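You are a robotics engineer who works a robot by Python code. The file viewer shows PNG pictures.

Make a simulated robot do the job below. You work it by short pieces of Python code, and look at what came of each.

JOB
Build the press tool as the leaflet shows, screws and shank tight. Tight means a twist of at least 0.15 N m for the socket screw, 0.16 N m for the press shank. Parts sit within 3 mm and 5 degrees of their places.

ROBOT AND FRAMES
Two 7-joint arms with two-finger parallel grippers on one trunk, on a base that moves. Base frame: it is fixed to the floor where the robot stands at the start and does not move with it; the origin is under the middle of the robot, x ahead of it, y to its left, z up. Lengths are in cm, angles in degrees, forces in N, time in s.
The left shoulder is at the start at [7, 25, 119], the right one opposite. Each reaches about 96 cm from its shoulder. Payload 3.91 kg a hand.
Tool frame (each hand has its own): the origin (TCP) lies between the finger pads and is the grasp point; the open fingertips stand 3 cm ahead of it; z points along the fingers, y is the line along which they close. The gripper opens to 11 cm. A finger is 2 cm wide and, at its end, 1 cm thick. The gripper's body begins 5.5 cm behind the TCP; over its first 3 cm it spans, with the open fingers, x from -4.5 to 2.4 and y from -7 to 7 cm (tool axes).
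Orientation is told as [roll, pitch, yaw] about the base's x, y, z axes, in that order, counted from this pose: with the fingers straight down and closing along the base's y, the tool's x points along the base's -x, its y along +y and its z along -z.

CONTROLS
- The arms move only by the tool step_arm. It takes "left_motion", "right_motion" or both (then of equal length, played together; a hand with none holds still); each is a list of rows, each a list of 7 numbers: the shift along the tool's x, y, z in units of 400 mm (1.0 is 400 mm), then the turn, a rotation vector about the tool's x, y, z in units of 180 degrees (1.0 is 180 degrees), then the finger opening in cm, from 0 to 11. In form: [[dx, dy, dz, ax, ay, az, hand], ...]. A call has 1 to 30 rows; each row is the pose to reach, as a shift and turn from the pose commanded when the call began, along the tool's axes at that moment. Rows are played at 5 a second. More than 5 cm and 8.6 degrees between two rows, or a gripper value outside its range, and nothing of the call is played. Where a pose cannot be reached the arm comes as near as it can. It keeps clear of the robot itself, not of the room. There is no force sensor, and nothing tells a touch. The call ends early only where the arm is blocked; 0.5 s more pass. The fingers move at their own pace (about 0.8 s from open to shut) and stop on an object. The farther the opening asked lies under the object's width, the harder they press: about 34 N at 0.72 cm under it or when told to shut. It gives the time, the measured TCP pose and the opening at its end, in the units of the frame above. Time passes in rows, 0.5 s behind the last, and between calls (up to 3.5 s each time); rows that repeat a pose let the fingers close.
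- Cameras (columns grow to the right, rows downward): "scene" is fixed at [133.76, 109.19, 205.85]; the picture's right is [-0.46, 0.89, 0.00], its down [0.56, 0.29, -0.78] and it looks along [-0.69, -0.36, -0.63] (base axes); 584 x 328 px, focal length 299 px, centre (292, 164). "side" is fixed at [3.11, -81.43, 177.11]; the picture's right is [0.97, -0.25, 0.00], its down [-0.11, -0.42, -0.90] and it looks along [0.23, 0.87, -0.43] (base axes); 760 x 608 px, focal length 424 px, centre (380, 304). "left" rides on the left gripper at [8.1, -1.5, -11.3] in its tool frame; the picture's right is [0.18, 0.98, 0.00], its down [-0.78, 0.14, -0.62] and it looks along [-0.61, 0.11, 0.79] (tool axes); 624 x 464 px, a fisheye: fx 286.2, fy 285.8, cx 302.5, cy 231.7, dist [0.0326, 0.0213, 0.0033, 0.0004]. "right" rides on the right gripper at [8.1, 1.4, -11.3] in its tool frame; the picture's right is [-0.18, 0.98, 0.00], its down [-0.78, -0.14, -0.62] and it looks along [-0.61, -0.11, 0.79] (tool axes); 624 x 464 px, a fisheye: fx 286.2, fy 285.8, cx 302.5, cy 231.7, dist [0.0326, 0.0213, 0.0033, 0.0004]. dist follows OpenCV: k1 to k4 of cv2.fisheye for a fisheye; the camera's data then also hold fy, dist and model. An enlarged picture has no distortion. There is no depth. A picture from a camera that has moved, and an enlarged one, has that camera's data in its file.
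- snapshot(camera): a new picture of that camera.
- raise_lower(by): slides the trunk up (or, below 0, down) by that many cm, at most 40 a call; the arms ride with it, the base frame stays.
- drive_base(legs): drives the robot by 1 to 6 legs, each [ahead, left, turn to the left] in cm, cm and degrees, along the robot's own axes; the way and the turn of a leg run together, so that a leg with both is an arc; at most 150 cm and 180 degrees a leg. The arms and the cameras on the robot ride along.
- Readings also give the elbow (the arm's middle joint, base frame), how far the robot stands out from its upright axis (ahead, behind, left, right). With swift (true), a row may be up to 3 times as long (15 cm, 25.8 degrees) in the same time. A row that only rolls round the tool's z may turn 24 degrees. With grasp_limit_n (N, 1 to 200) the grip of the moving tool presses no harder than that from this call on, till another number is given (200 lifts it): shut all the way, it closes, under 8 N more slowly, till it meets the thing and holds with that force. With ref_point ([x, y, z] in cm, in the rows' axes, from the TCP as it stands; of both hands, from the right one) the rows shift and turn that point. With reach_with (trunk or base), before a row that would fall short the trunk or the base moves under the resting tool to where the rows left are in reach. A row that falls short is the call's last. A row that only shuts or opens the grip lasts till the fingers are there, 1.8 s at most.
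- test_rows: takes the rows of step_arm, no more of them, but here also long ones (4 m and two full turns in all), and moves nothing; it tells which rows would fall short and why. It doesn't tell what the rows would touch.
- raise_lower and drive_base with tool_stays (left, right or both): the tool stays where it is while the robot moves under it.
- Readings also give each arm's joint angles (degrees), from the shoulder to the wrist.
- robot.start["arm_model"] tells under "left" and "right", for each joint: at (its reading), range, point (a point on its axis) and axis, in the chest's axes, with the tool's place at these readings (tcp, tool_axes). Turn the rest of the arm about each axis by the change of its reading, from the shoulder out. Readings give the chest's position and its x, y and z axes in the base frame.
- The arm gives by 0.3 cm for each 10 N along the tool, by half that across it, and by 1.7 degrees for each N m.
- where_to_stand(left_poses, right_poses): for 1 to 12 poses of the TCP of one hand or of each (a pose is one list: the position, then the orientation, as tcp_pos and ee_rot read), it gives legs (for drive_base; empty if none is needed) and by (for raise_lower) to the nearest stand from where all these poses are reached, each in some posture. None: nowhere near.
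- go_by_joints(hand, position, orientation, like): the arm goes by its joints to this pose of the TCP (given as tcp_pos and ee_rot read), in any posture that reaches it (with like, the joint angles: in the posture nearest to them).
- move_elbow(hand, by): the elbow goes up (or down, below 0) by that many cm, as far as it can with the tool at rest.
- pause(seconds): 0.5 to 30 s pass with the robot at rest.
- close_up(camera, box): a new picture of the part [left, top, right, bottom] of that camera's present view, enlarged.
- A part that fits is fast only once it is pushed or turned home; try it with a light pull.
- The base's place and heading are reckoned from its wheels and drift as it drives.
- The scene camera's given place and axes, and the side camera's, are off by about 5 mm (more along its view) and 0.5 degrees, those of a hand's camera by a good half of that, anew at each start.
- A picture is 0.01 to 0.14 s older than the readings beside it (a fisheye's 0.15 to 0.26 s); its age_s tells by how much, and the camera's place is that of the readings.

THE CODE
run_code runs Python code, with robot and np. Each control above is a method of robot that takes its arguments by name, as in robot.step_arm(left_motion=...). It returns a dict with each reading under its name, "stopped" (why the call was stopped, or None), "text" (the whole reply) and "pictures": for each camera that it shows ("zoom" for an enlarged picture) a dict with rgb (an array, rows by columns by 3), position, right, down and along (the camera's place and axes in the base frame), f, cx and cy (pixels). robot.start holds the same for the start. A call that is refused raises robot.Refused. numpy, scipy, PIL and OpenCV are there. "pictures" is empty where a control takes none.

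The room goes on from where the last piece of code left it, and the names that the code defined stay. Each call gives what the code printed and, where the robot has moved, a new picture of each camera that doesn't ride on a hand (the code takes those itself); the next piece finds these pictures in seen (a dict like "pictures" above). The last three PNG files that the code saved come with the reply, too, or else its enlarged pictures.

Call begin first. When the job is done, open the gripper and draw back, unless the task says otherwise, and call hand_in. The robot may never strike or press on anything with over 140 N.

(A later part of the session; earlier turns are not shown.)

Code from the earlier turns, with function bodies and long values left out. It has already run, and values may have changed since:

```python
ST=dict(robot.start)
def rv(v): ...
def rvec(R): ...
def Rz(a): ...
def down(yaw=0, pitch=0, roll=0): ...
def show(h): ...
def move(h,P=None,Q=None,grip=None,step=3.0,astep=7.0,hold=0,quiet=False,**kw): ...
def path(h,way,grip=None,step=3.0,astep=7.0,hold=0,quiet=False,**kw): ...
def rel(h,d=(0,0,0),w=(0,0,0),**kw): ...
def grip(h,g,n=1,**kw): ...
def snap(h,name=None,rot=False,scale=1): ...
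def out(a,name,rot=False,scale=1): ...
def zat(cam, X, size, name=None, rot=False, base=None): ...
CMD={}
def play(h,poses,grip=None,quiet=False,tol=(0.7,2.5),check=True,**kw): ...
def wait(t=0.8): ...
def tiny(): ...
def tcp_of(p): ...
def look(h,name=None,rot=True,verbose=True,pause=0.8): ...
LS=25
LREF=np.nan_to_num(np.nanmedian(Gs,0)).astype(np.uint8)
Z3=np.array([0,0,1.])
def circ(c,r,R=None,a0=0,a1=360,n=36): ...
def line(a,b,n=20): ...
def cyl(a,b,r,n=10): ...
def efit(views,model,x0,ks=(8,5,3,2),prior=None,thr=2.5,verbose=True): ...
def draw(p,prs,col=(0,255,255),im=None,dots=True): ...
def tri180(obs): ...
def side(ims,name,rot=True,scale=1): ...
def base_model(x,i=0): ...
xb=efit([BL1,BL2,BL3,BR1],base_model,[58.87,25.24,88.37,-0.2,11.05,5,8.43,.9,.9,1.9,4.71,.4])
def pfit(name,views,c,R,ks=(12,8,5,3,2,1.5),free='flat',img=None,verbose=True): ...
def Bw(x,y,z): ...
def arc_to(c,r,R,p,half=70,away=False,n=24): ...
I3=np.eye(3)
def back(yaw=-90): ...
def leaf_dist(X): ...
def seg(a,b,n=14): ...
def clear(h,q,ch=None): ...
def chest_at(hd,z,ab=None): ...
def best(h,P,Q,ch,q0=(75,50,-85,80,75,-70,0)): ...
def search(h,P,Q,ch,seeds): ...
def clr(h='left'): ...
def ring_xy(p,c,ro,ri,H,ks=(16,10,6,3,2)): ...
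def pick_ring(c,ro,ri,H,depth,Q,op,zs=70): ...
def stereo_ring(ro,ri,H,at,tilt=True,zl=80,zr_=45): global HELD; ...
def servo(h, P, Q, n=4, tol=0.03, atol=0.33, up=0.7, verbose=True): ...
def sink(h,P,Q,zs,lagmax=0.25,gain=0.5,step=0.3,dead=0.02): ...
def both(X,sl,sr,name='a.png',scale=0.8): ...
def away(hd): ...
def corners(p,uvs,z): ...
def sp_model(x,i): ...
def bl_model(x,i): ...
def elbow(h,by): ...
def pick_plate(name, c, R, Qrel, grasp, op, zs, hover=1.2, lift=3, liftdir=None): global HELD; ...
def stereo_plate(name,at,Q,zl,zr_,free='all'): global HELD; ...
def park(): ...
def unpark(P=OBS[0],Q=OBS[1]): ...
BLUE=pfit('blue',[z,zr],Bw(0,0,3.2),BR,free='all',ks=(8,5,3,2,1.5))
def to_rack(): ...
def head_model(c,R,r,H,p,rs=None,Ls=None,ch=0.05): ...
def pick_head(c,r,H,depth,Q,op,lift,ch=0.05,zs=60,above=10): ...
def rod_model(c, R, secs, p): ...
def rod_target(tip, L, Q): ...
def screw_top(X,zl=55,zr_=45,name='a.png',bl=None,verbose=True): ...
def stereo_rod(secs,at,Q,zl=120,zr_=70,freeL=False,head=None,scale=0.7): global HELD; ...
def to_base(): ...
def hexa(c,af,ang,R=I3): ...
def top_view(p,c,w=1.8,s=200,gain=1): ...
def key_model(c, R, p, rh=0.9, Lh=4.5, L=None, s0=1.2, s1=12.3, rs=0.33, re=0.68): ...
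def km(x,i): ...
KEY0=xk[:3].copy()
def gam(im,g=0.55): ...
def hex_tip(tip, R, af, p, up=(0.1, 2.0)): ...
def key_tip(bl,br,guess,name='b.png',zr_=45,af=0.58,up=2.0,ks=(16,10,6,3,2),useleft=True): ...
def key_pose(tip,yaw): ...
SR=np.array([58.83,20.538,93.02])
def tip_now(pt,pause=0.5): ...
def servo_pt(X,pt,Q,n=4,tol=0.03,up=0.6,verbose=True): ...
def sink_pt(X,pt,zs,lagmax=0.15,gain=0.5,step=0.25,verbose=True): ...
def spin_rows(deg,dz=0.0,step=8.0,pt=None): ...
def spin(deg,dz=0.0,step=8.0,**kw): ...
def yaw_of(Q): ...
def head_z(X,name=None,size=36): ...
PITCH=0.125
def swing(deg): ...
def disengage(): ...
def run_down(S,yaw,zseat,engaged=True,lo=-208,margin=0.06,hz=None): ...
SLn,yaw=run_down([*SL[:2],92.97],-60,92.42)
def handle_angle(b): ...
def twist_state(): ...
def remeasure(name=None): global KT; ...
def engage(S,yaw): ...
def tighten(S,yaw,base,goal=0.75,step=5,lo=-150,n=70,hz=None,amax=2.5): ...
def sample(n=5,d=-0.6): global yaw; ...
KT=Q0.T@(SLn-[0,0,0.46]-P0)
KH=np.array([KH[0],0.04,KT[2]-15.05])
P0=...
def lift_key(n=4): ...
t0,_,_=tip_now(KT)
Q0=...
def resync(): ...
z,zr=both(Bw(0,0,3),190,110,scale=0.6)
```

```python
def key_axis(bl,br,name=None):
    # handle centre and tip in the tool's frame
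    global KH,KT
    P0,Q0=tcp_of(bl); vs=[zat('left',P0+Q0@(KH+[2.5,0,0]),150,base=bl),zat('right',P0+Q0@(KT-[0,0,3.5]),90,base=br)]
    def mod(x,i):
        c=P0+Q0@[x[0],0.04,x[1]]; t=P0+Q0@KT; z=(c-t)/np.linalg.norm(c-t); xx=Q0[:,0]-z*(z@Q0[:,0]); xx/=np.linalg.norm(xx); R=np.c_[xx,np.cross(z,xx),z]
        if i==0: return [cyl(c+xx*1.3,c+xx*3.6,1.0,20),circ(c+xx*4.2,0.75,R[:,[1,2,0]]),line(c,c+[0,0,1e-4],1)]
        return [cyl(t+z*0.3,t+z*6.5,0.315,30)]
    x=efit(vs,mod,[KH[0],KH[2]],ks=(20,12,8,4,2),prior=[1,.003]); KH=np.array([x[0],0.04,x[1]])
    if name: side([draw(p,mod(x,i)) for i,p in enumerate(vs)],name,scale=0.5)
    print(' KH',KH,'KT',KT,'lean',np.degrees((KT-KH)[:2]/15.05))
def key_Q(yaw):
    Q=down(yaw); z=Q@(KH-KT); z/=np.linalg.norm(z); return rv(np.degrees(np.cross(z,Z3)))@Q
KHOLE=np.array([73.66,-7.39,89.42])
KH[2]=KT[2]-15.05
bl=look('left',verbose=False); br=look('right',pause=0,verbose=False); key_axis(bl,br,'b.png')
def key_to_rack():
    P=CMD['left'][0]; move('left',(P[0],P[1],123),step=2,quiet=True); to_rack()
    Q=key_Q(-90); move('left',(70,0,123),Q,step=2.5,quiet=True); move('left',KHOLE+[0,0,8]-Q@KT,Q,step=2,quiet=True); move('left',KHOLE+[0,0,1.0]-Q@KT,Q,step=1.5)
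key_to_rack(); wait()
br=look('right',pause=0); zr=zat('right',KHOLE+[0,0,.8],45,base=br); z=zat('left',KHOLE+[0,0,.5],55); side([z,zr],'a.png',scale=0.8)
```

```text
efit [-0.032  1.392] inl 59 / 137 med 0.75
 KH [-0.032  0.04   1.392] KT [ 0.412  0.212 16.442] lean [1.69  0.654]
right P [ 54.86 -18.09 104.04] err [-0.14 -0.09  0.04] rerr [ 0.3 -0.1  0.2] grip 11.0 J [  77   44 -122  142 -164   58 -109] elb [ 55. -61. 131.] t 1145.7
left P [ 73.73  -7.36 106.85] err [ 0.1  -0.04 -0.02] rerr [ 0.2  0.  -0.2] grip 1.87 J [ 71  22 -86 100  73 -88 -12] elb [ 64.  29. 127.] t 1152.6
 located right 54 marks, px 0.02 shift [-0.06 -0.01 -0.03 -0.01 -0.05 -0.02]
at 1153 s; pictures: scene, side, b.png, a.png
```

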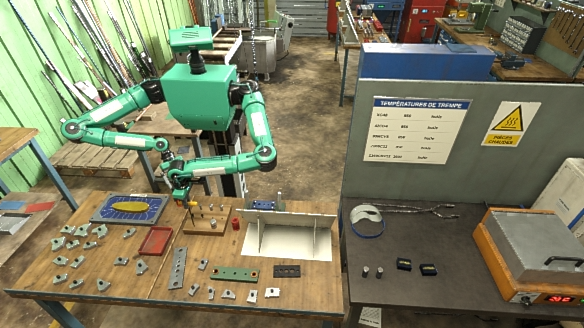

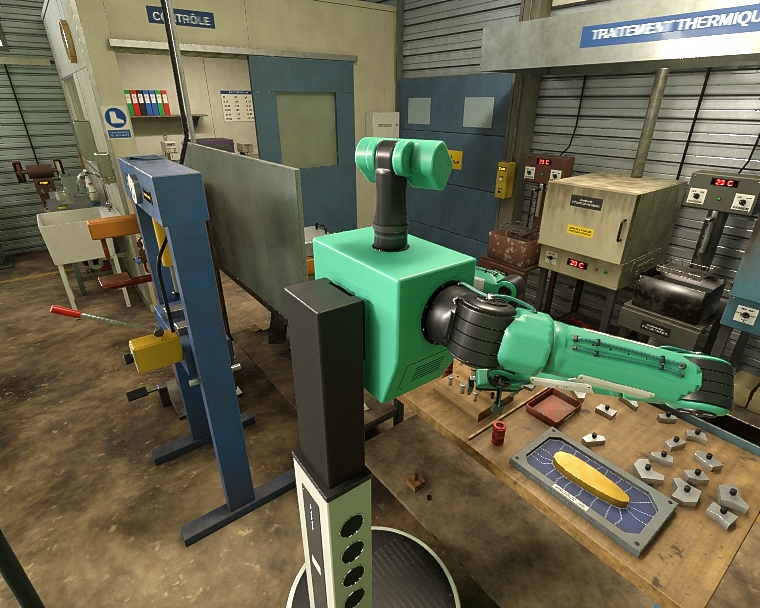

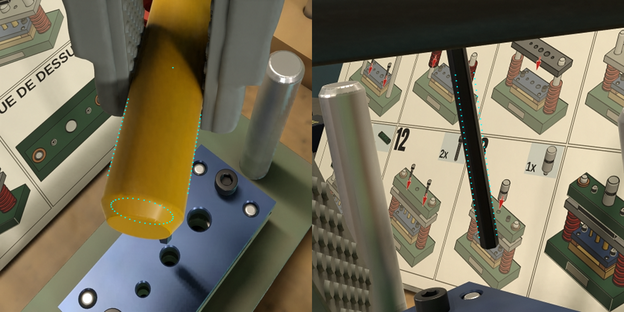

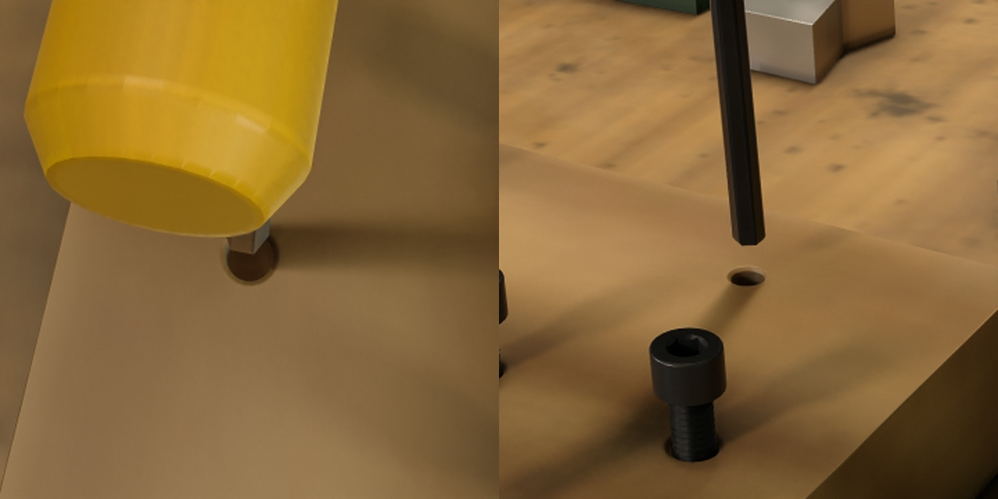

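```python
bl=snap('left'); P0,Q0=tcp_of(bl)
tp,e1=tri180([(z,(312,299)),(zr,(311,303))]); ho,e2=tri180([(z,(315,325)),(zr,(309,346))]); print(tp,ho,e1,e2,P0+Q0@KT)
KH=np.array([0.45,0.04,1.39]); key_axis(bl,br,'b.png')
```

```text
[73.67  -7.386 90.272] [73.608 -7.333 89.492] [0.06154119505061075, 0.061541195050612806] [0.05568884614395605, 0.055688846143953565] [73.679 -7.328 90.377]
 efit [0.319 1.389] inl 61 / 137 med 0.75
 KH [0.319 0.04  1.389] KT [ 0.412  0.212 16.442] lean [0.353 0.654]
at 1153 s; pictures: b.png
```

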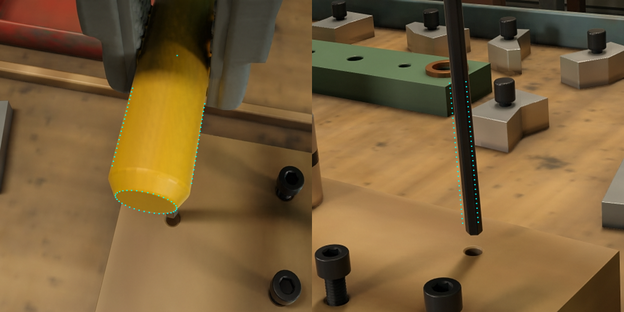

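```python
KH=np.array([0.36,0.04,1.39]); Q=key_Q(-90); X=CMD['left'][0]+CMD['left'][1]@KT+[*(ho-tp)[:2],-0.4]
Qn=Q@Q0.T@CMD['left'][1]; move('left',X-Qn@KT+[0,0,.5],Qn,step=.5,astep=1,quiet=True); move('left',X-Qn@KT,Qn,step=.3); wait()
br=look('right',pause=0); zr=zat('right',KHOLE+[0,0,.5],35,base=br); z=zat('left',KHOLE+[0,0,.3],55); side([z,zr],'a.png',scale=0.7)
```

```text
left P [ 73.69  -7.6  106.48] err [0.13 0.02 0.01] rerr [ 0.3 -0.   0.2] grip 1.87 J [ 71  21 -87  99  73 -89 -11] elb [ 64.  28. 127.] t 1155.1
 located right 54 marks, px 0.02 shift [-0.06 -0.01 -0.02 -0.   -0.01  0.  ]
at 1156 s; pictures: scene, side, a.png
```

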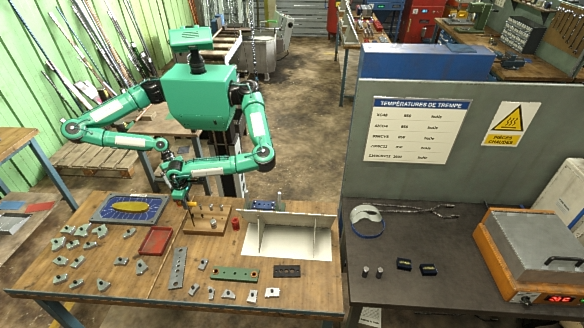

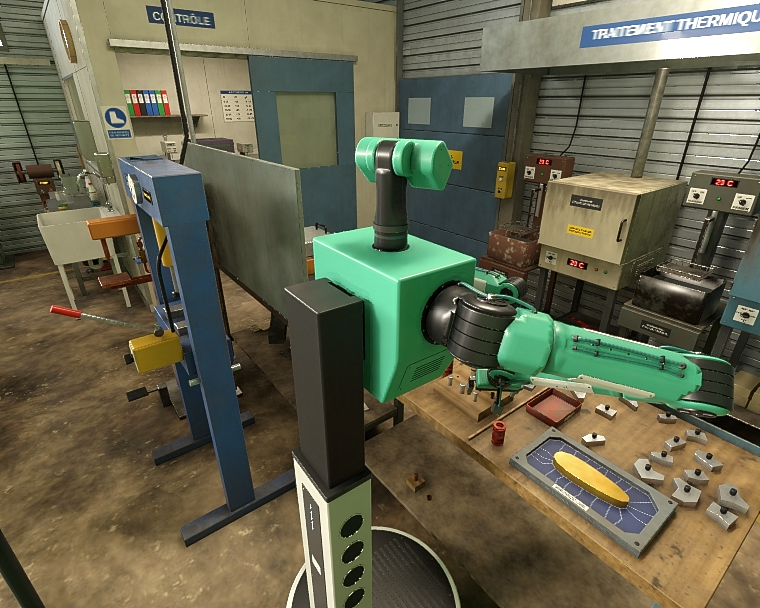

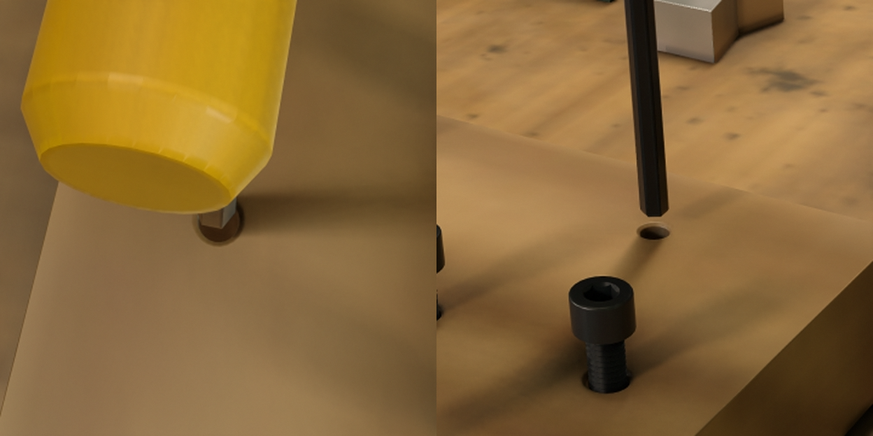

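```python
def lower_blind(dzs,lagmax=0.28):
    P0,_=tcp_of(snap('left')); z0=P0[2]; tot=0
    for d in dzs:
        rel('left',(0,0,-d),step=0.3,quiet=True); wait(0.5); tot+=d; P,_=tcp_of(snap('left')); lag=P[2]-(z0-tot); print('  down %.2f lag %.2f'%(tot,lag))
        if lag>lagmax: return False
    return True
ok=lower_blind([0.6,0.4,1.0,1.0]); P0,Q0=tcp_of(snap('left')); print(P0+Q0@KT)
assert ok
grip('left',4.0); wait(0.5)
def grab_key():
    global KH,KT
    move('left',KEY0+[0,0,1.8],down(-90),step=1.0,quiet=True,grip=4.0); wait()
    bl=snap('left'); br=look('right',pause=0,verbose=False); P0,Q0=tcp_of(bl); z=zat('left',KEY0+[0,2,0],220,base=bl); zr=zat('right',KEY0-[0,0,5],170,base=br); vs=[z,zr]
    def km(x,i):
        m=key_model(x[:3]+(x[6:9] if i==0 else 0),rv([x[3],x[4],0])@Rz(90+x[5]),vs[i],1.0,4.2,re=0.75,rs=0.31); return m if i==1 else [m[0],m[2]]
    x=efit(vs,km,[*KEY0,0,0,0,0,0,0],ks=(20,14,8,5,3,2),prior=[1,1,.02,2,2,3,.01,.01,.01])
    side([draw(p,km(x,i)) for i,p in enumerate(vs)],'a.png',scale=0.7)
    return x,P0,Q0
x,P0,Q0=grab_key()
```

```text
down 0.60 lag 0.08
  down 1.00 lag 0.17
  down 2.00 lag -0.03
  down 3.00 lag 0.07
[73.69  -7.361 87.068]
left P [ 73.78  -7.53 103.36] err [ 0.22  0.1  -0.11] rerr [0.  0.3 0.2] grip 3.97 J [ 69  21 -88  97  70 -86 -12] elb [ 64.  28. 126.] t 1162.0
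 efit [ 73.182  -7.404 101.93   -0.688  -0.87    0.218   0.      0.001  -0.002] inl 179 / 212 med 0.27
at 1164 s; pictures: scene, side, a.png
```

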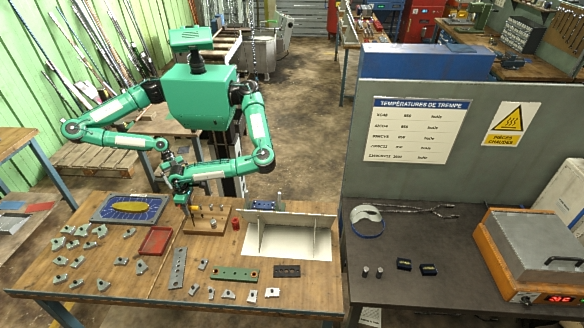

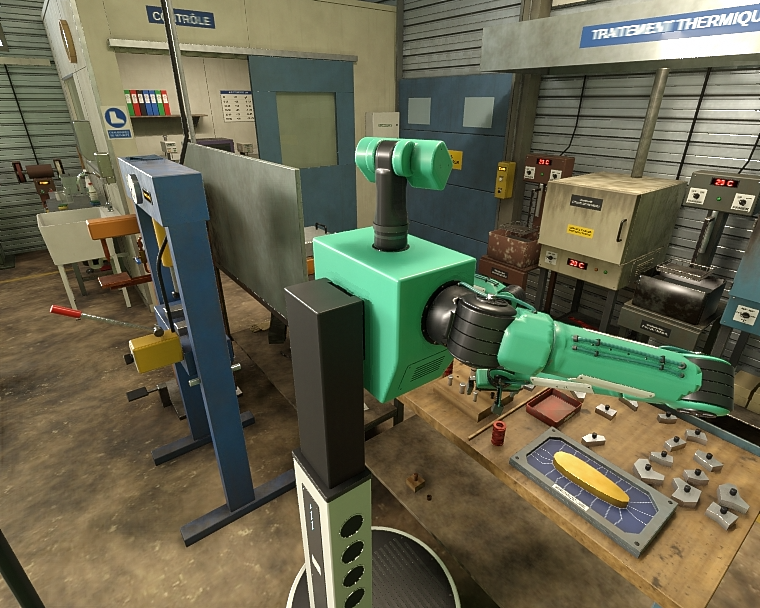

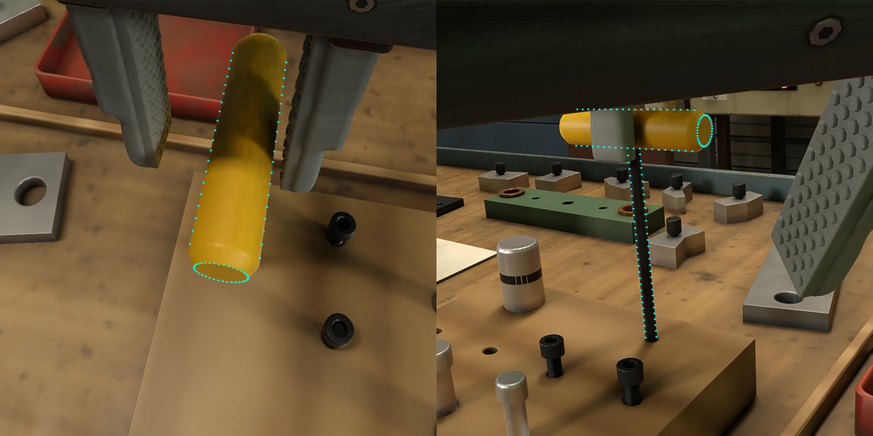

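```python
def close_on_key(x,P0,Q0):
    global KH,KT
    Pg=np.array([73.62,x[1],101.93]); move('left',CMD['left'][0]+Pg-P0,down(-90)@Q0.T@CMD['left'][1],step=0.5,quiet=True); wait(0.5)
    grip('left',0); wait(0.5); rel('left',(0,0,4.5),step=0.6); KH=np.array([0,0.04,0.]); KT=np.array([0,0.04,15.05])
    move('left',(72,-4,122),down(-90),step=2,quiet=True); move('left',(60,24,122),down(-90),step=2,quiet=True); to_base(); resync()
close_on_key(x,P0,Q0)
move('left',(58.9,25.3,111),down(30),step=1.5)
bl=remeasure('a.png'); key_axis(bl,look('right',pause=0,verbose=False),'b.png')
SR,vs=screw_top(SR,name=None)
```

```text
left P [ 73.59  -7.32 101.97] err [0.12 0.03 0.04] rerr [ 0.1 -0.2  0. ] grip 1.87 J [ 68  21 -89  97  68 -85 -12] elb [ 64.  28. 125.] t 1167.0
left P [ 73.72  -7.41 106.44] err [ 0.26 -0.06  0.01] rerr [ 0.2 -0.2  0. ] grip 1.87 J [ 72  22 -87 100  72 -89 -11] elb [ 64.  29. 127.] t 1169.5
right P [ 49.88   8.04 102.15] err [-0.12  0.04  0.15] rerr [-0.2  0.1 -0. ] grip 11.0 J [  80  -10 -122  120 -155   73  -78] elb [ 65. -26. 131.] t 1180.3
left P [ 58.97  25.26 111.1 ] err [ 0.07 -0.04  0.1 ] rerr [-0.5 -0.2 -0.4] grip 1.87 J [ 62  79 -78 136  75 -83  88] elb [ 38.  55. 135.] t 1185.1
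 efit [-0.067  0.068 15.138  0.588] inl 107 / 132 med 0.23
 efit [-0.037 -0.144] inl 108 / 137 med 0.25
 KH [-0.037  0.04  -0.144] KT [-0.067  0.068 15.138] lean [-0.113  0.106]
 efit [58.841 20.558 93.002] inl 76 / 120 med 0.63
at 1186 s; pictures: scene, side, a.png, b.png
```

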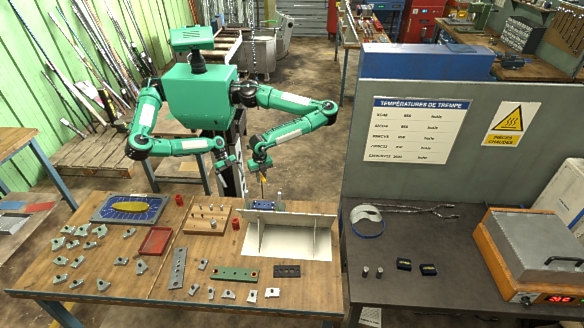

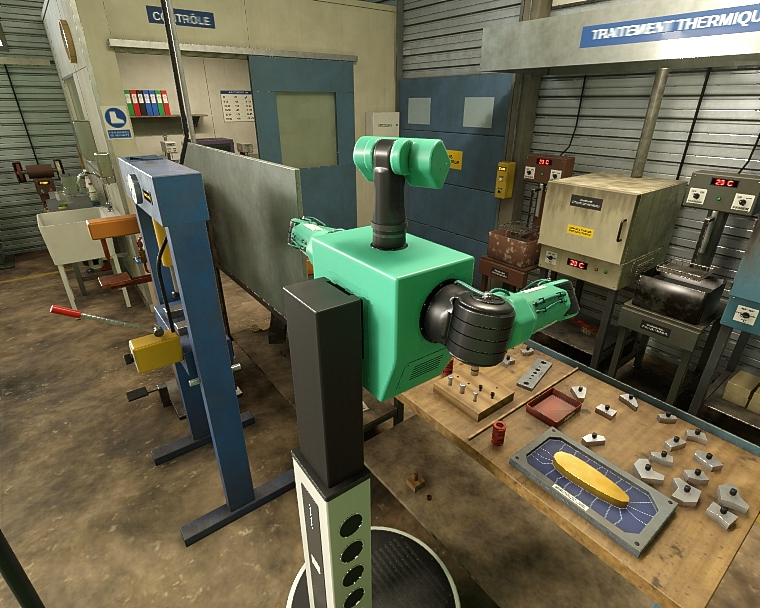

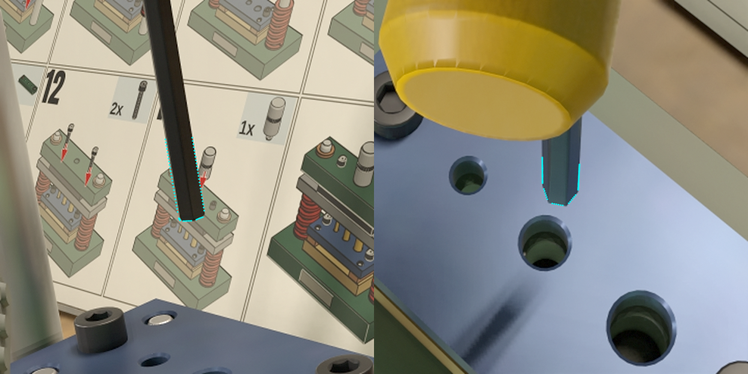

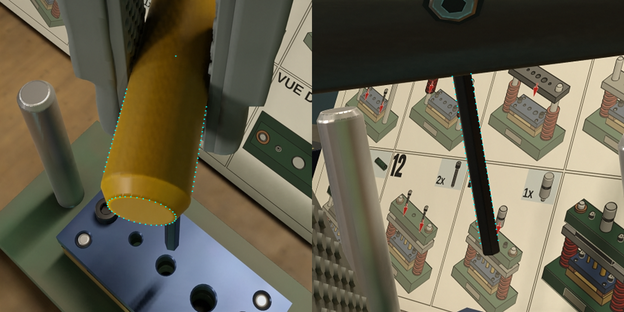

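```python
SR=np.array([58.835,20.55,93.01])
move('left',SR+[0,0,3]-down(90.5)@KT,down(90.5),step=1.5,quiet=True)
yaw=engage(SR,90.5)
SRn,yaw=run_down(SR,yaw,92.42,lo=-207.5)
head_z(SRn,'a.png');
```

```text
efit [-0.052  0.065 15.125  0.589] inl 118 / 132 med 0.29
  key in: depth 0.44 lag 0.12 search 0 [-0.    0.02] yaw 90
 turned 298 to yaw -208; head 92.899 expected 92.907 grip 1.87 J7 -140
 efit [-0.088  0.06  15.17   0.495] inl 103 / 132 med 0.23
  key in: depth 0.49 lag 0.07 search 0 [0.04 0.02] yaw 96
 turned 303 to yaw -208; head 92.798 expected 92.798 grip 1.87 J7 -139
 efit [-0.115  0.116 15.163  0.49 ] inl 109 / 132 med 0.25
  key in: depth 0.46 lag 0.10 search 0 [ 0.02 -0.  ] yaw 96
 turned 303 to yaw -208; head 92.695 expected 92.692 grip 1.87 J7 -138
 efit [-0.115  0.116 15.155  0.491] inl 107 / 132 med 0.22
  key in: depth 0.47 lag 0.09 search 0 [ 0.04 -0.08] yaw 96
 turned 303 to yaw -208; head 92.584 expected 92.588 grip 1.87 J7 -139
 efit [-0.06   0.064 15.153  0.492] inl 106 / 132 med 0.23
  key in: depth 0.48 lag 0.08 search 0 [0.04 0.  ] yaw 96
 turned 303 to yaw -208; head 92.487 expected 92.481 grip 1.87 J7 -139
 efit [ 0.046  0.123 15.117  0.493] inl 104 / 132 med 0.29
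  key in: depth 0.47 lag 0.09 search 0 [ 0.01 -0.03] yaw 96
 turned 11 to yaw 84; head 92.480 expected 92.480 grip 1.87 J7 152
at 1325 s; pictures: scene, side, a.png
```

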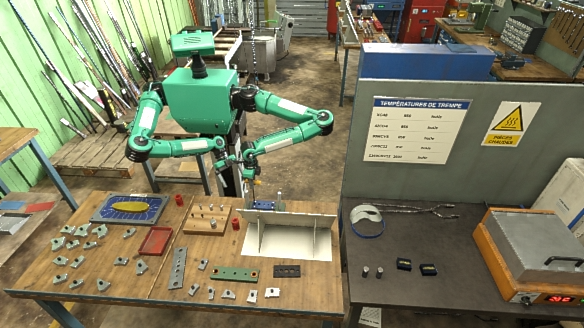

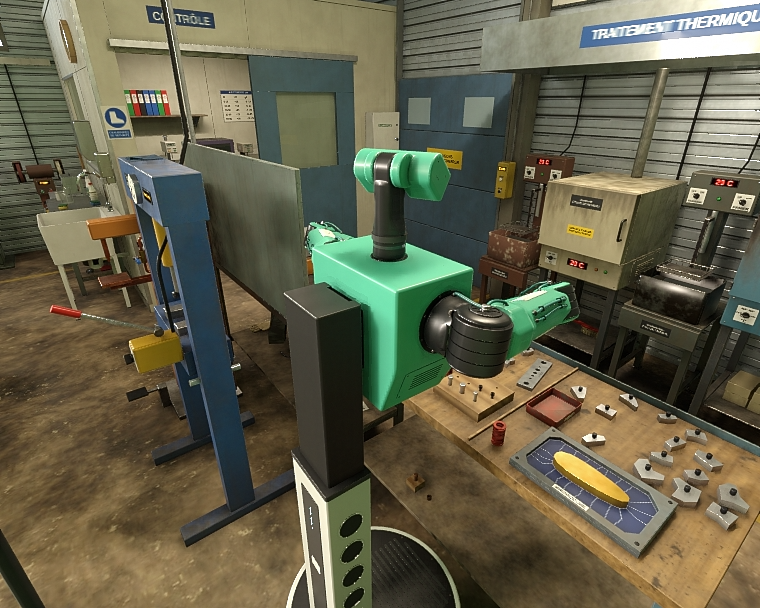

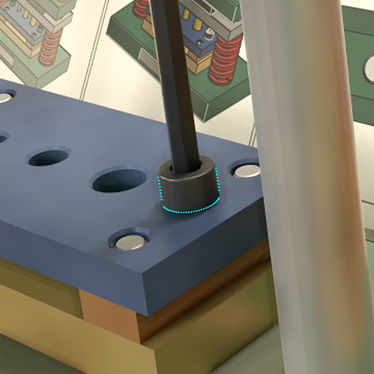

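```python
LIB23=r'''
def wrist():
    b=look('left',verbose=False,pause=0.6); P0,Q0=tcp_of(b); return rvec(Q0@CMD['left'][1].T)[2],P0+Q0@KT,ST['left_grip_width']
def turn_to(S,yaw,deg,step,base,g0,stop=1.05,every=1):
    done=0;i=0;log=[]
    while done<deg-0.01:
        st=min(step,deg-done); l,t,g=wrist() if i==0 else (l,t,g)
        e=np.clip((S-t)*0.4,-.03,.03); e[2]=0
        play('left',[(P+e,Q) for P,Q in spin_rows(-st,-st/360*PITCH,min(5,st/2))],quiet=True,tol=(0.9,4)); yaw-=st; done+=st; i+=1
        l,t,g=wrist(); log.append(round(l-base,2))
        if l-base>stop or g>g0+0.06: print('  lags',*log); print('  firm at yaw %.1f wrist %.2f grip %.2f'%(yaw,l-base,g)); return yaw,True
    print('  lags',*log,'| yaw %.1f'%yaw); return yaw,False
def free_key(base):
    back=0
    for i in range(12):
        spin(1.5,step=1.5,tol=(1,4)); back+=1.5; l,t,g=wrist()
        if l-base<0.1 and i>0: break
    t0=t; rel('left',(0,0,0.4),step=0.2,quiet=True,tol=(1,3))
    for i in range(8):
        l,t,g=wrist()
        if t[2]-t0[2]>0.15: break
        spin(1.0,step=1,tol=(1,3)); back+=1
    else: raise RuntimeError('key sticks')
    rel('left',(0,0,0.3),step=0.3,quiet=True); l,t,g=wrist()
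    if t[2]-t0[2]<0.35: raise RuntimeError('key sticks 2')
    rel('left',(0,0,0.6),step=0.3,quiet=True); print('  key free after',back,'deg back'); return back
def slack_base(yaw):
    spin(2,step=2); o=[]
    for i in range(4): spin(-0.5,step=1); o.append(wrist()[0])
    print('  slack',np.round(o,2)); return float(np.mean(o))
'''
exec(LIB23); open('lib23.py','w').write(LIB23)
g0=ST['left_grip_width']; base=slack_base(yaw)
yaw,firm=turn_to(SRn,yaw,150,30,base,g0)
if not firm: yaw,firm=turn_to(SRn,yaw,80,10,base,g0)
print(head_z(SRn-[0,0,.07])[0])
if not firm:
    SRn[2]=92.40; yaw+=free_key(base); swing(240); yaw=engage(SRn,yaw+240); base=slack_base(yaw)
    yaw,firm=turn_to(SRn,yaw,80,8,base,g0)
    if not firm: yaw,firm=turn_to(SRn,yaw,120,2.5,base,g0)
print(yaw,firm); head_z(SRn,'a.png');
```

```text
slack [-0.01  0.04 -0.27 -0.25]
  lags -0.19 -0.05 -0.17 -0.2 -0.09 | yaw -65.9
  lags 0.19 -0.11 0.1 -0.2 -0.25 -0.07 -0.19 -0.28 | yaw -145.9
92.41318928756253
  key free after 3.0 deg back
 efit [ 0.048  0.164 15.115  0.49 ] inl 103 / 132 med 0.2
  key in: depth 0.48 lag 0.08 search 0 [0.04 0.  ] yaw 97
  slack [-0.16 -0.14 -0.18 -0.15]
  lags 0.26 0.12 -0.13 0.1 0.03 0.22 -0.08 -0.1 -0.1 -0.02 | yaw 17.1
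  lags -0.02 0.06 0.08 0.15 0.01 -0.13 0.18 0.26 0.01 0.33 0.23 -0.02 0.33 0.3 0.18 0.03 0.15 -0.03 0.14 0.12 0.14 0.26 -0.09 0.09 0.24 0.04 -0.08 0.07 0.18 0.44 0.27 0.25 0.1 0.43 0.42 0.52 0.34 0.34 0.57 0.39 0.52 0.59 0.34 0.76 0.54 0.33 0.39 0.58 | yaw -102.9
-102.93314051281976 False
at 1453 s; pictures: scene, side, a.png
```

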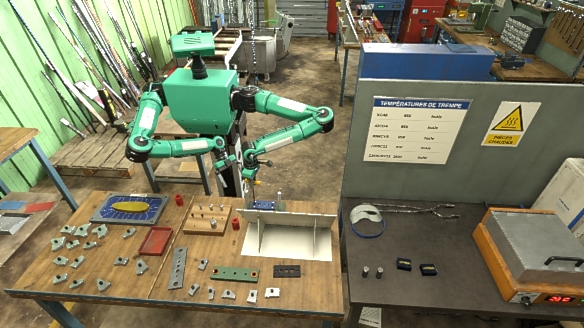

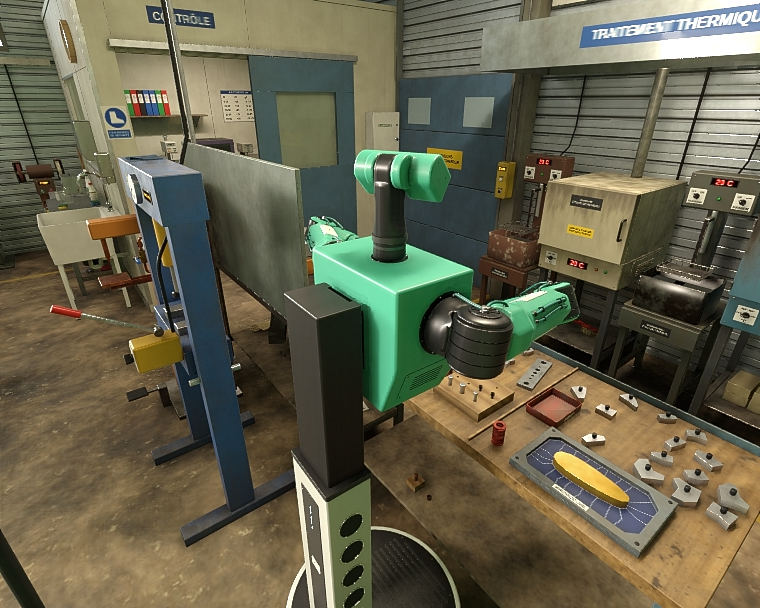

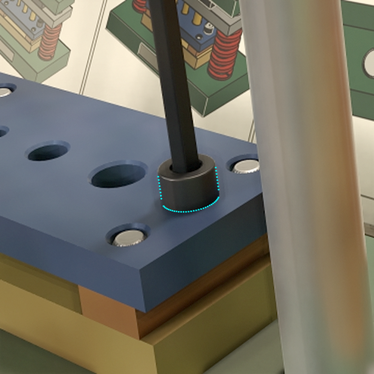

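```python
yaw,firm=turn_to(SRn,yaw,100,2,base,g0,stop=1.1)
print([round(wrist()[0]-base,2) for i in range(2)], ST['left_grip_width'])
if firm:
    free_key(base); rel('left',(0,0,1.5),step=0.5,quiet=True); remeasure()
z,zr=both(Bw(0,0,3),190,110,scale=0.6)
```

```text
lags 0.76 0.67 1.03 1.14
  firm at yaw -110.9 wrist 1.14 grip 1.97
[np.float64(1.13), np.float64(1.13)] 1.98
  key free after 6.5 deg back
 efit [ 0.049  0.197 15.068  0.582] inl 105 / 132 med 0.28
at 1470 s; pictures: scene, side, a.png
```

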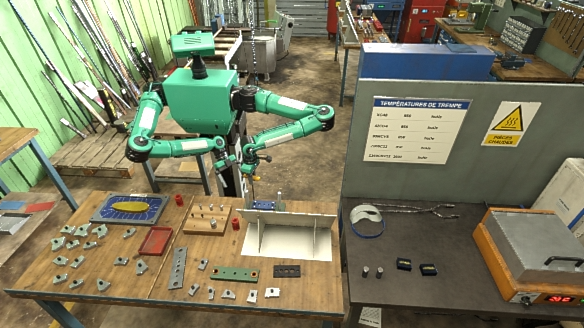

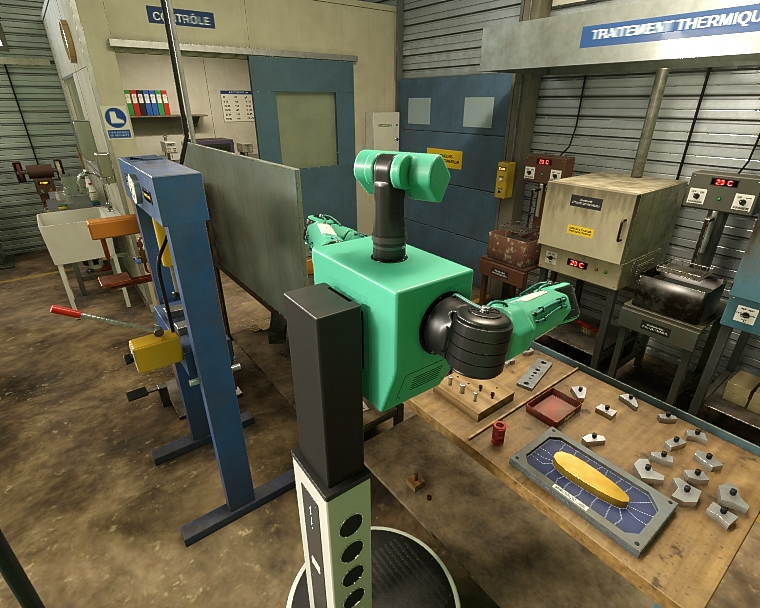

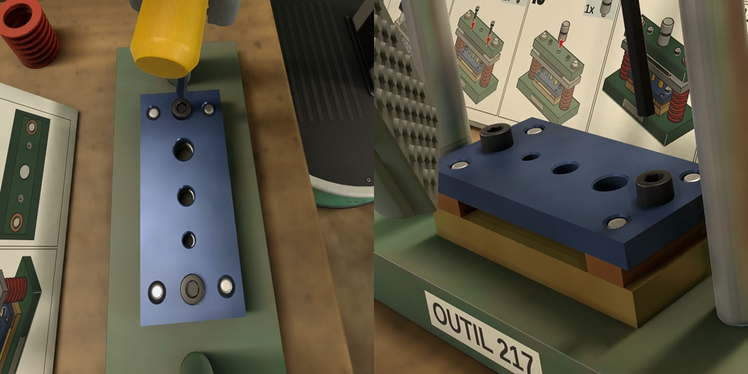

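```python
LIB24=r'''
def put_key():
    P=CMD['left'][0]; move('left',(P[0],P[1],123),step=2,quiet=True); to_rack()
    Q=key_Q(-90); move('left',(70,0,123),Q,step=2.5,quiet=True); move('left',KHOLE+[0,0,8]-Q@KT,Q,step=2,quiet=True); move('left',KHOLE+[0,0,2.8]-Q@KT,Q,step=1.5,quiet=True); wait()
    b=snap('left'); z=zat('left',KHOLE+[0,0,.5],55,base=b); P0,Q0=tcp_of(b)
    x=efit([z],lambda x,i:[circ([x[0],x[1],KHOLE[2]],x[2])],[*KHOLE[:2],.45],ks=(24,16,10,6,3,2),prior=[1,1,.02]); e=np.r_[x[:2],KHOLE[2]+0.4]-(P0+Q0@KT); print(e)
    im=draw(z,[circ([x[0],x[1],KHOLE[2]],x[2])]); assert np.linalg.norm(e[:2])<0.45
    t=CMD['left'][0]+e; path('left',[(t+[0,0,1.5],CMD['left'][1]),(t,CMD['left'][1])],step=0.5,quiet=True); wait()
    br=look('right',pause=0,verbose=False); zr=zat('right',KHOLE+[0,0,.5],35,base=br); z=zat('left',KHOLE+[0,0,.3],55); side([im,z,zr],'a.png',scale=0.55)
'''
exec(LIB24); open('lib24.py','w').write(LIB24)
move('left',(58.9,23,112),down(-90),step=1.5,quiet=True); bl=remeasure(); key_axis(bl,look('right',pause=0,verbose=False)); resync()
put_key()
```

```text
efit [-0.051  0.206 15.036  0.592] inl 99 / 132 med 0.2
 efit [-0.076 -0.143] inl 63 / 137 med 0.72
 KH [-0.076  0.04  -0.143] KT [-0.051  0.206 15.036] lean [0.097 0.632]
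right P [ 55.29 -18.11 104.11] err [ 0.29 -0.11  0.11] rerr [ 0.4 -0.   0.2] grip 11.0 J [  81   45 -122  144 -160   58 -109] elb [ 55. -61. 131.] t 1476.7
 efit [73.633 -7.357  0.358] inl 33 / 36 med 0.15
[-0.034 -0.03  -2.469]
at 1486 s; pictures: scene, side, a.png
```

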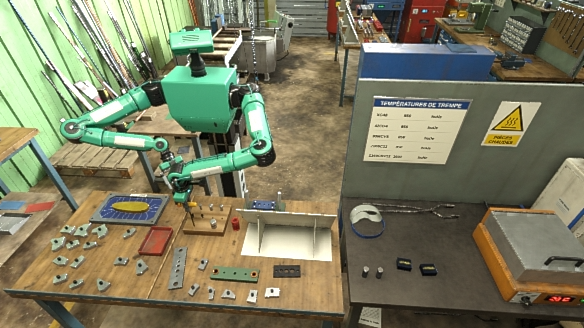

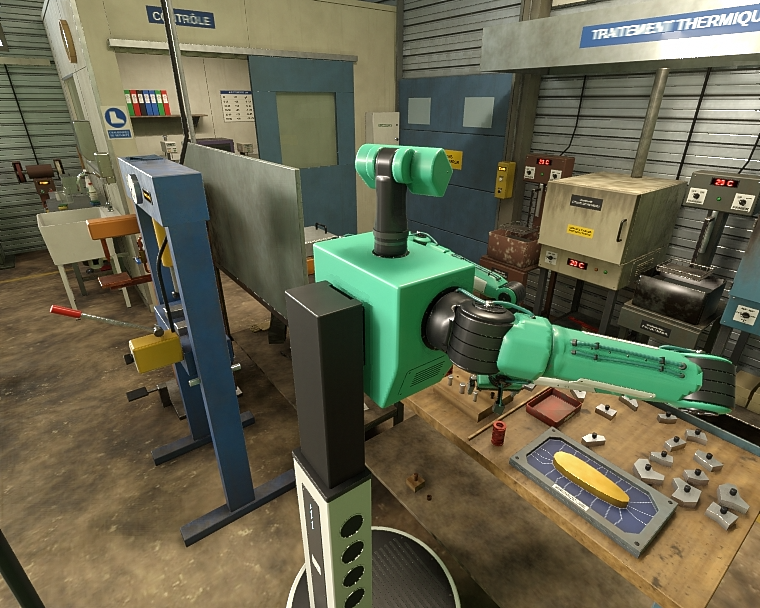

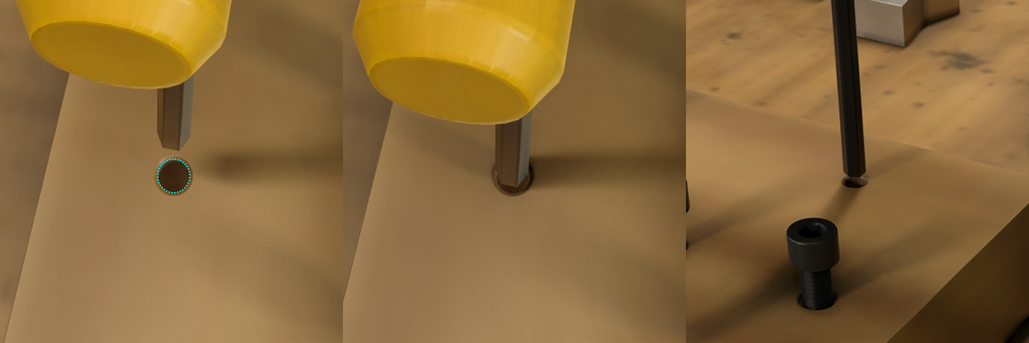

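```python
ok=lower_blind([0.5,0.4,1.0,1.0]); assert ok
grip('left',4.0); wait(0.5); rel('left',(0,0,6),step=1,quiet=True); move('left',(70,0,114),down(-90),quiet=True)
move('left',(69,12,104),down(-90),grip=6); clr()
bl=look('left'); br=look('right',pause=0)
z=zat('left',(70.6,12.9,90),110,base=bl); zr=zat('right',(70.6,12.9,89),70,base=br); side([z,zr],'a.png')
```

```text
down 0.50 lag -0.05
  down 0.90 lag -0.05
  down 1.90 lag 0.04
  down 2.90 lag 0.05
left P [ 73.84  -7.29 102.1 ] err [0.26 0.06 0.21] rerr [0.1 0.1 0.1] grip 3.96 J [  79   21 -101   97   78  -77  -10] elb [ 66.  28. 130.] t 1492.2
left P [ 69.17  11.87 104.17] err [ 0.17 -0.13  0.17] rerr [-0.1 -0.   0.1] grip 6.01 J [  81   50 -102  118   75  -76  -18] elb [ 55.  45. 133.] t 1498.0
 clearance arm/hand/key [12.9  5.8 19.4]
 located left 114 marks, px 0.03 shift [-0.05 -0.02 -0.09  0.09  0.05  0.09]
 located right 47 marks, px 0.02 shift [ 0.01 -0.02  0.01  0.02 -0.06  0.01]
at 1499 s; pictures: scene, side, a.png
```

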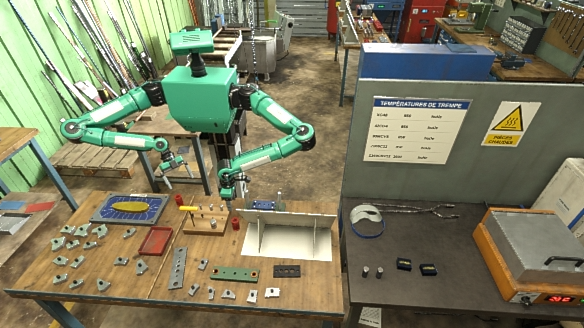

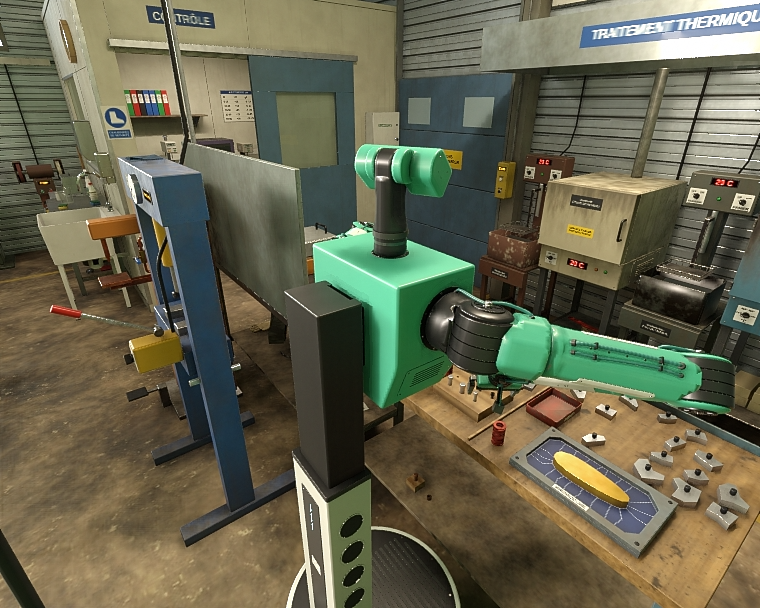

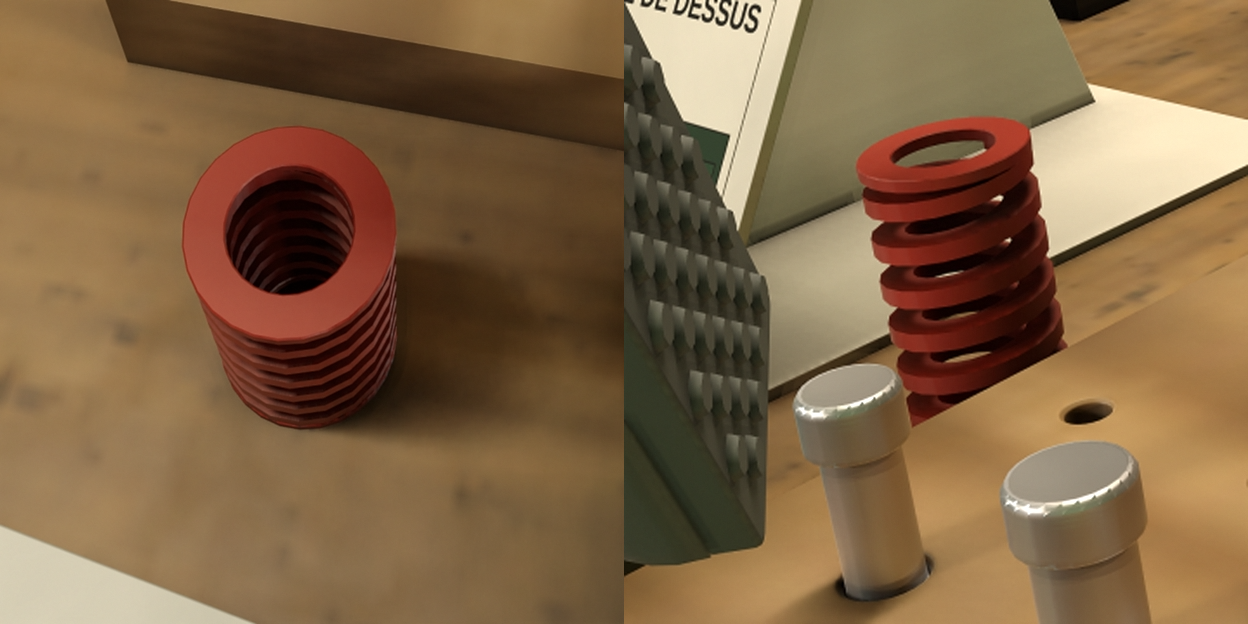

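```python
c0,e=tri180([(z,(290,231)),(zr,(319,149))]); print(c0,e)
x=efit([z,zr],lambda x,i:[circ(x[:3],x[3],n=60),circ(x[:3],x[4],n=48)],[*c0,1.8,1.1],ks=(14,9,5,3,2)); SP1=x
side([draw(p,[circ(x[:3],x[3],n=60),circ(x[:3],x[4],n=48),arc_to(np.r_[x[:2],86.02],x[3],I3,p)]) for p in (z,zr)],'a.png',scale=0.7)
```

```text
[71.025 12.8   92.283] [0.006015246270659382, 0.006015246270656987]
 efit [71.035 12.769 92.311  1.822  1.089] inl 163 / 216 med 0.5
at 1499 s; pictures: a.png
```

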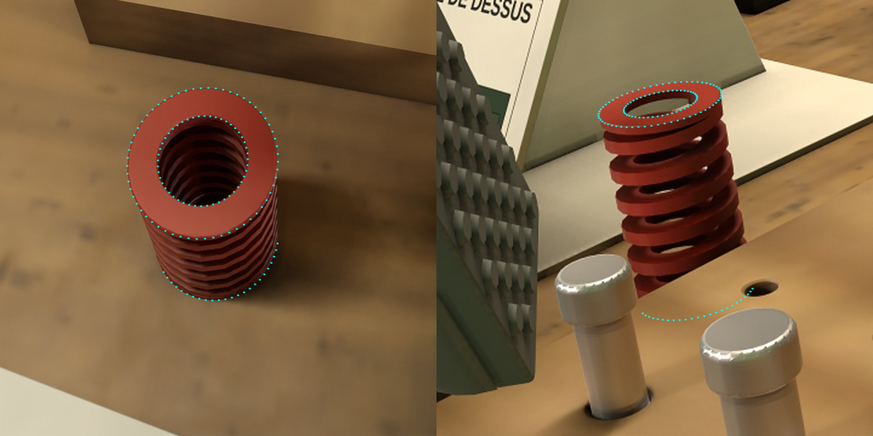

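```python
import glob, os
import inspect
print(LREF.shape, LS)
b=look('left','a.png'); show('left'); show('right')
out(LREF,'b.png',scale=1.5)
s=robot.snapshot(camera='side')['pictures']['side']; z=robot.close_up(camera='side',box=[330,200,630,440])['pictures']['zoom']; out(z['rgb'],'c.png')
print([f for f in glob.glob('*.png')])
```

```text
(775, 1075) 25
 located left 114 marks, px 0.03 shift [-0.05 -0.01 -0.09  0.09  0.05  0.09]
left P [ 69.17  11.87 104.16] err [ 0.17 -0.13  0.16] rerr [-0.1 -0.   0.1] grip 6.01 J [  81   50 -102  118   75  -76  -18] elb [ 55.  45. 133.] t 1499.6
right P [ 55.12 -18.2  103.95] err [ 0.12 -0.2  -0.05] rerr [ 0.5 -0.1  0.2] grip 11.0 J [  79   45 -122  143 -162   58 -109] elb [ 55. -61. 131.] t 1499.6
['a.png', 'c.png', 'b.png']
at 1500 s; pictures: scene, side, a.png, b.png, c.png
```

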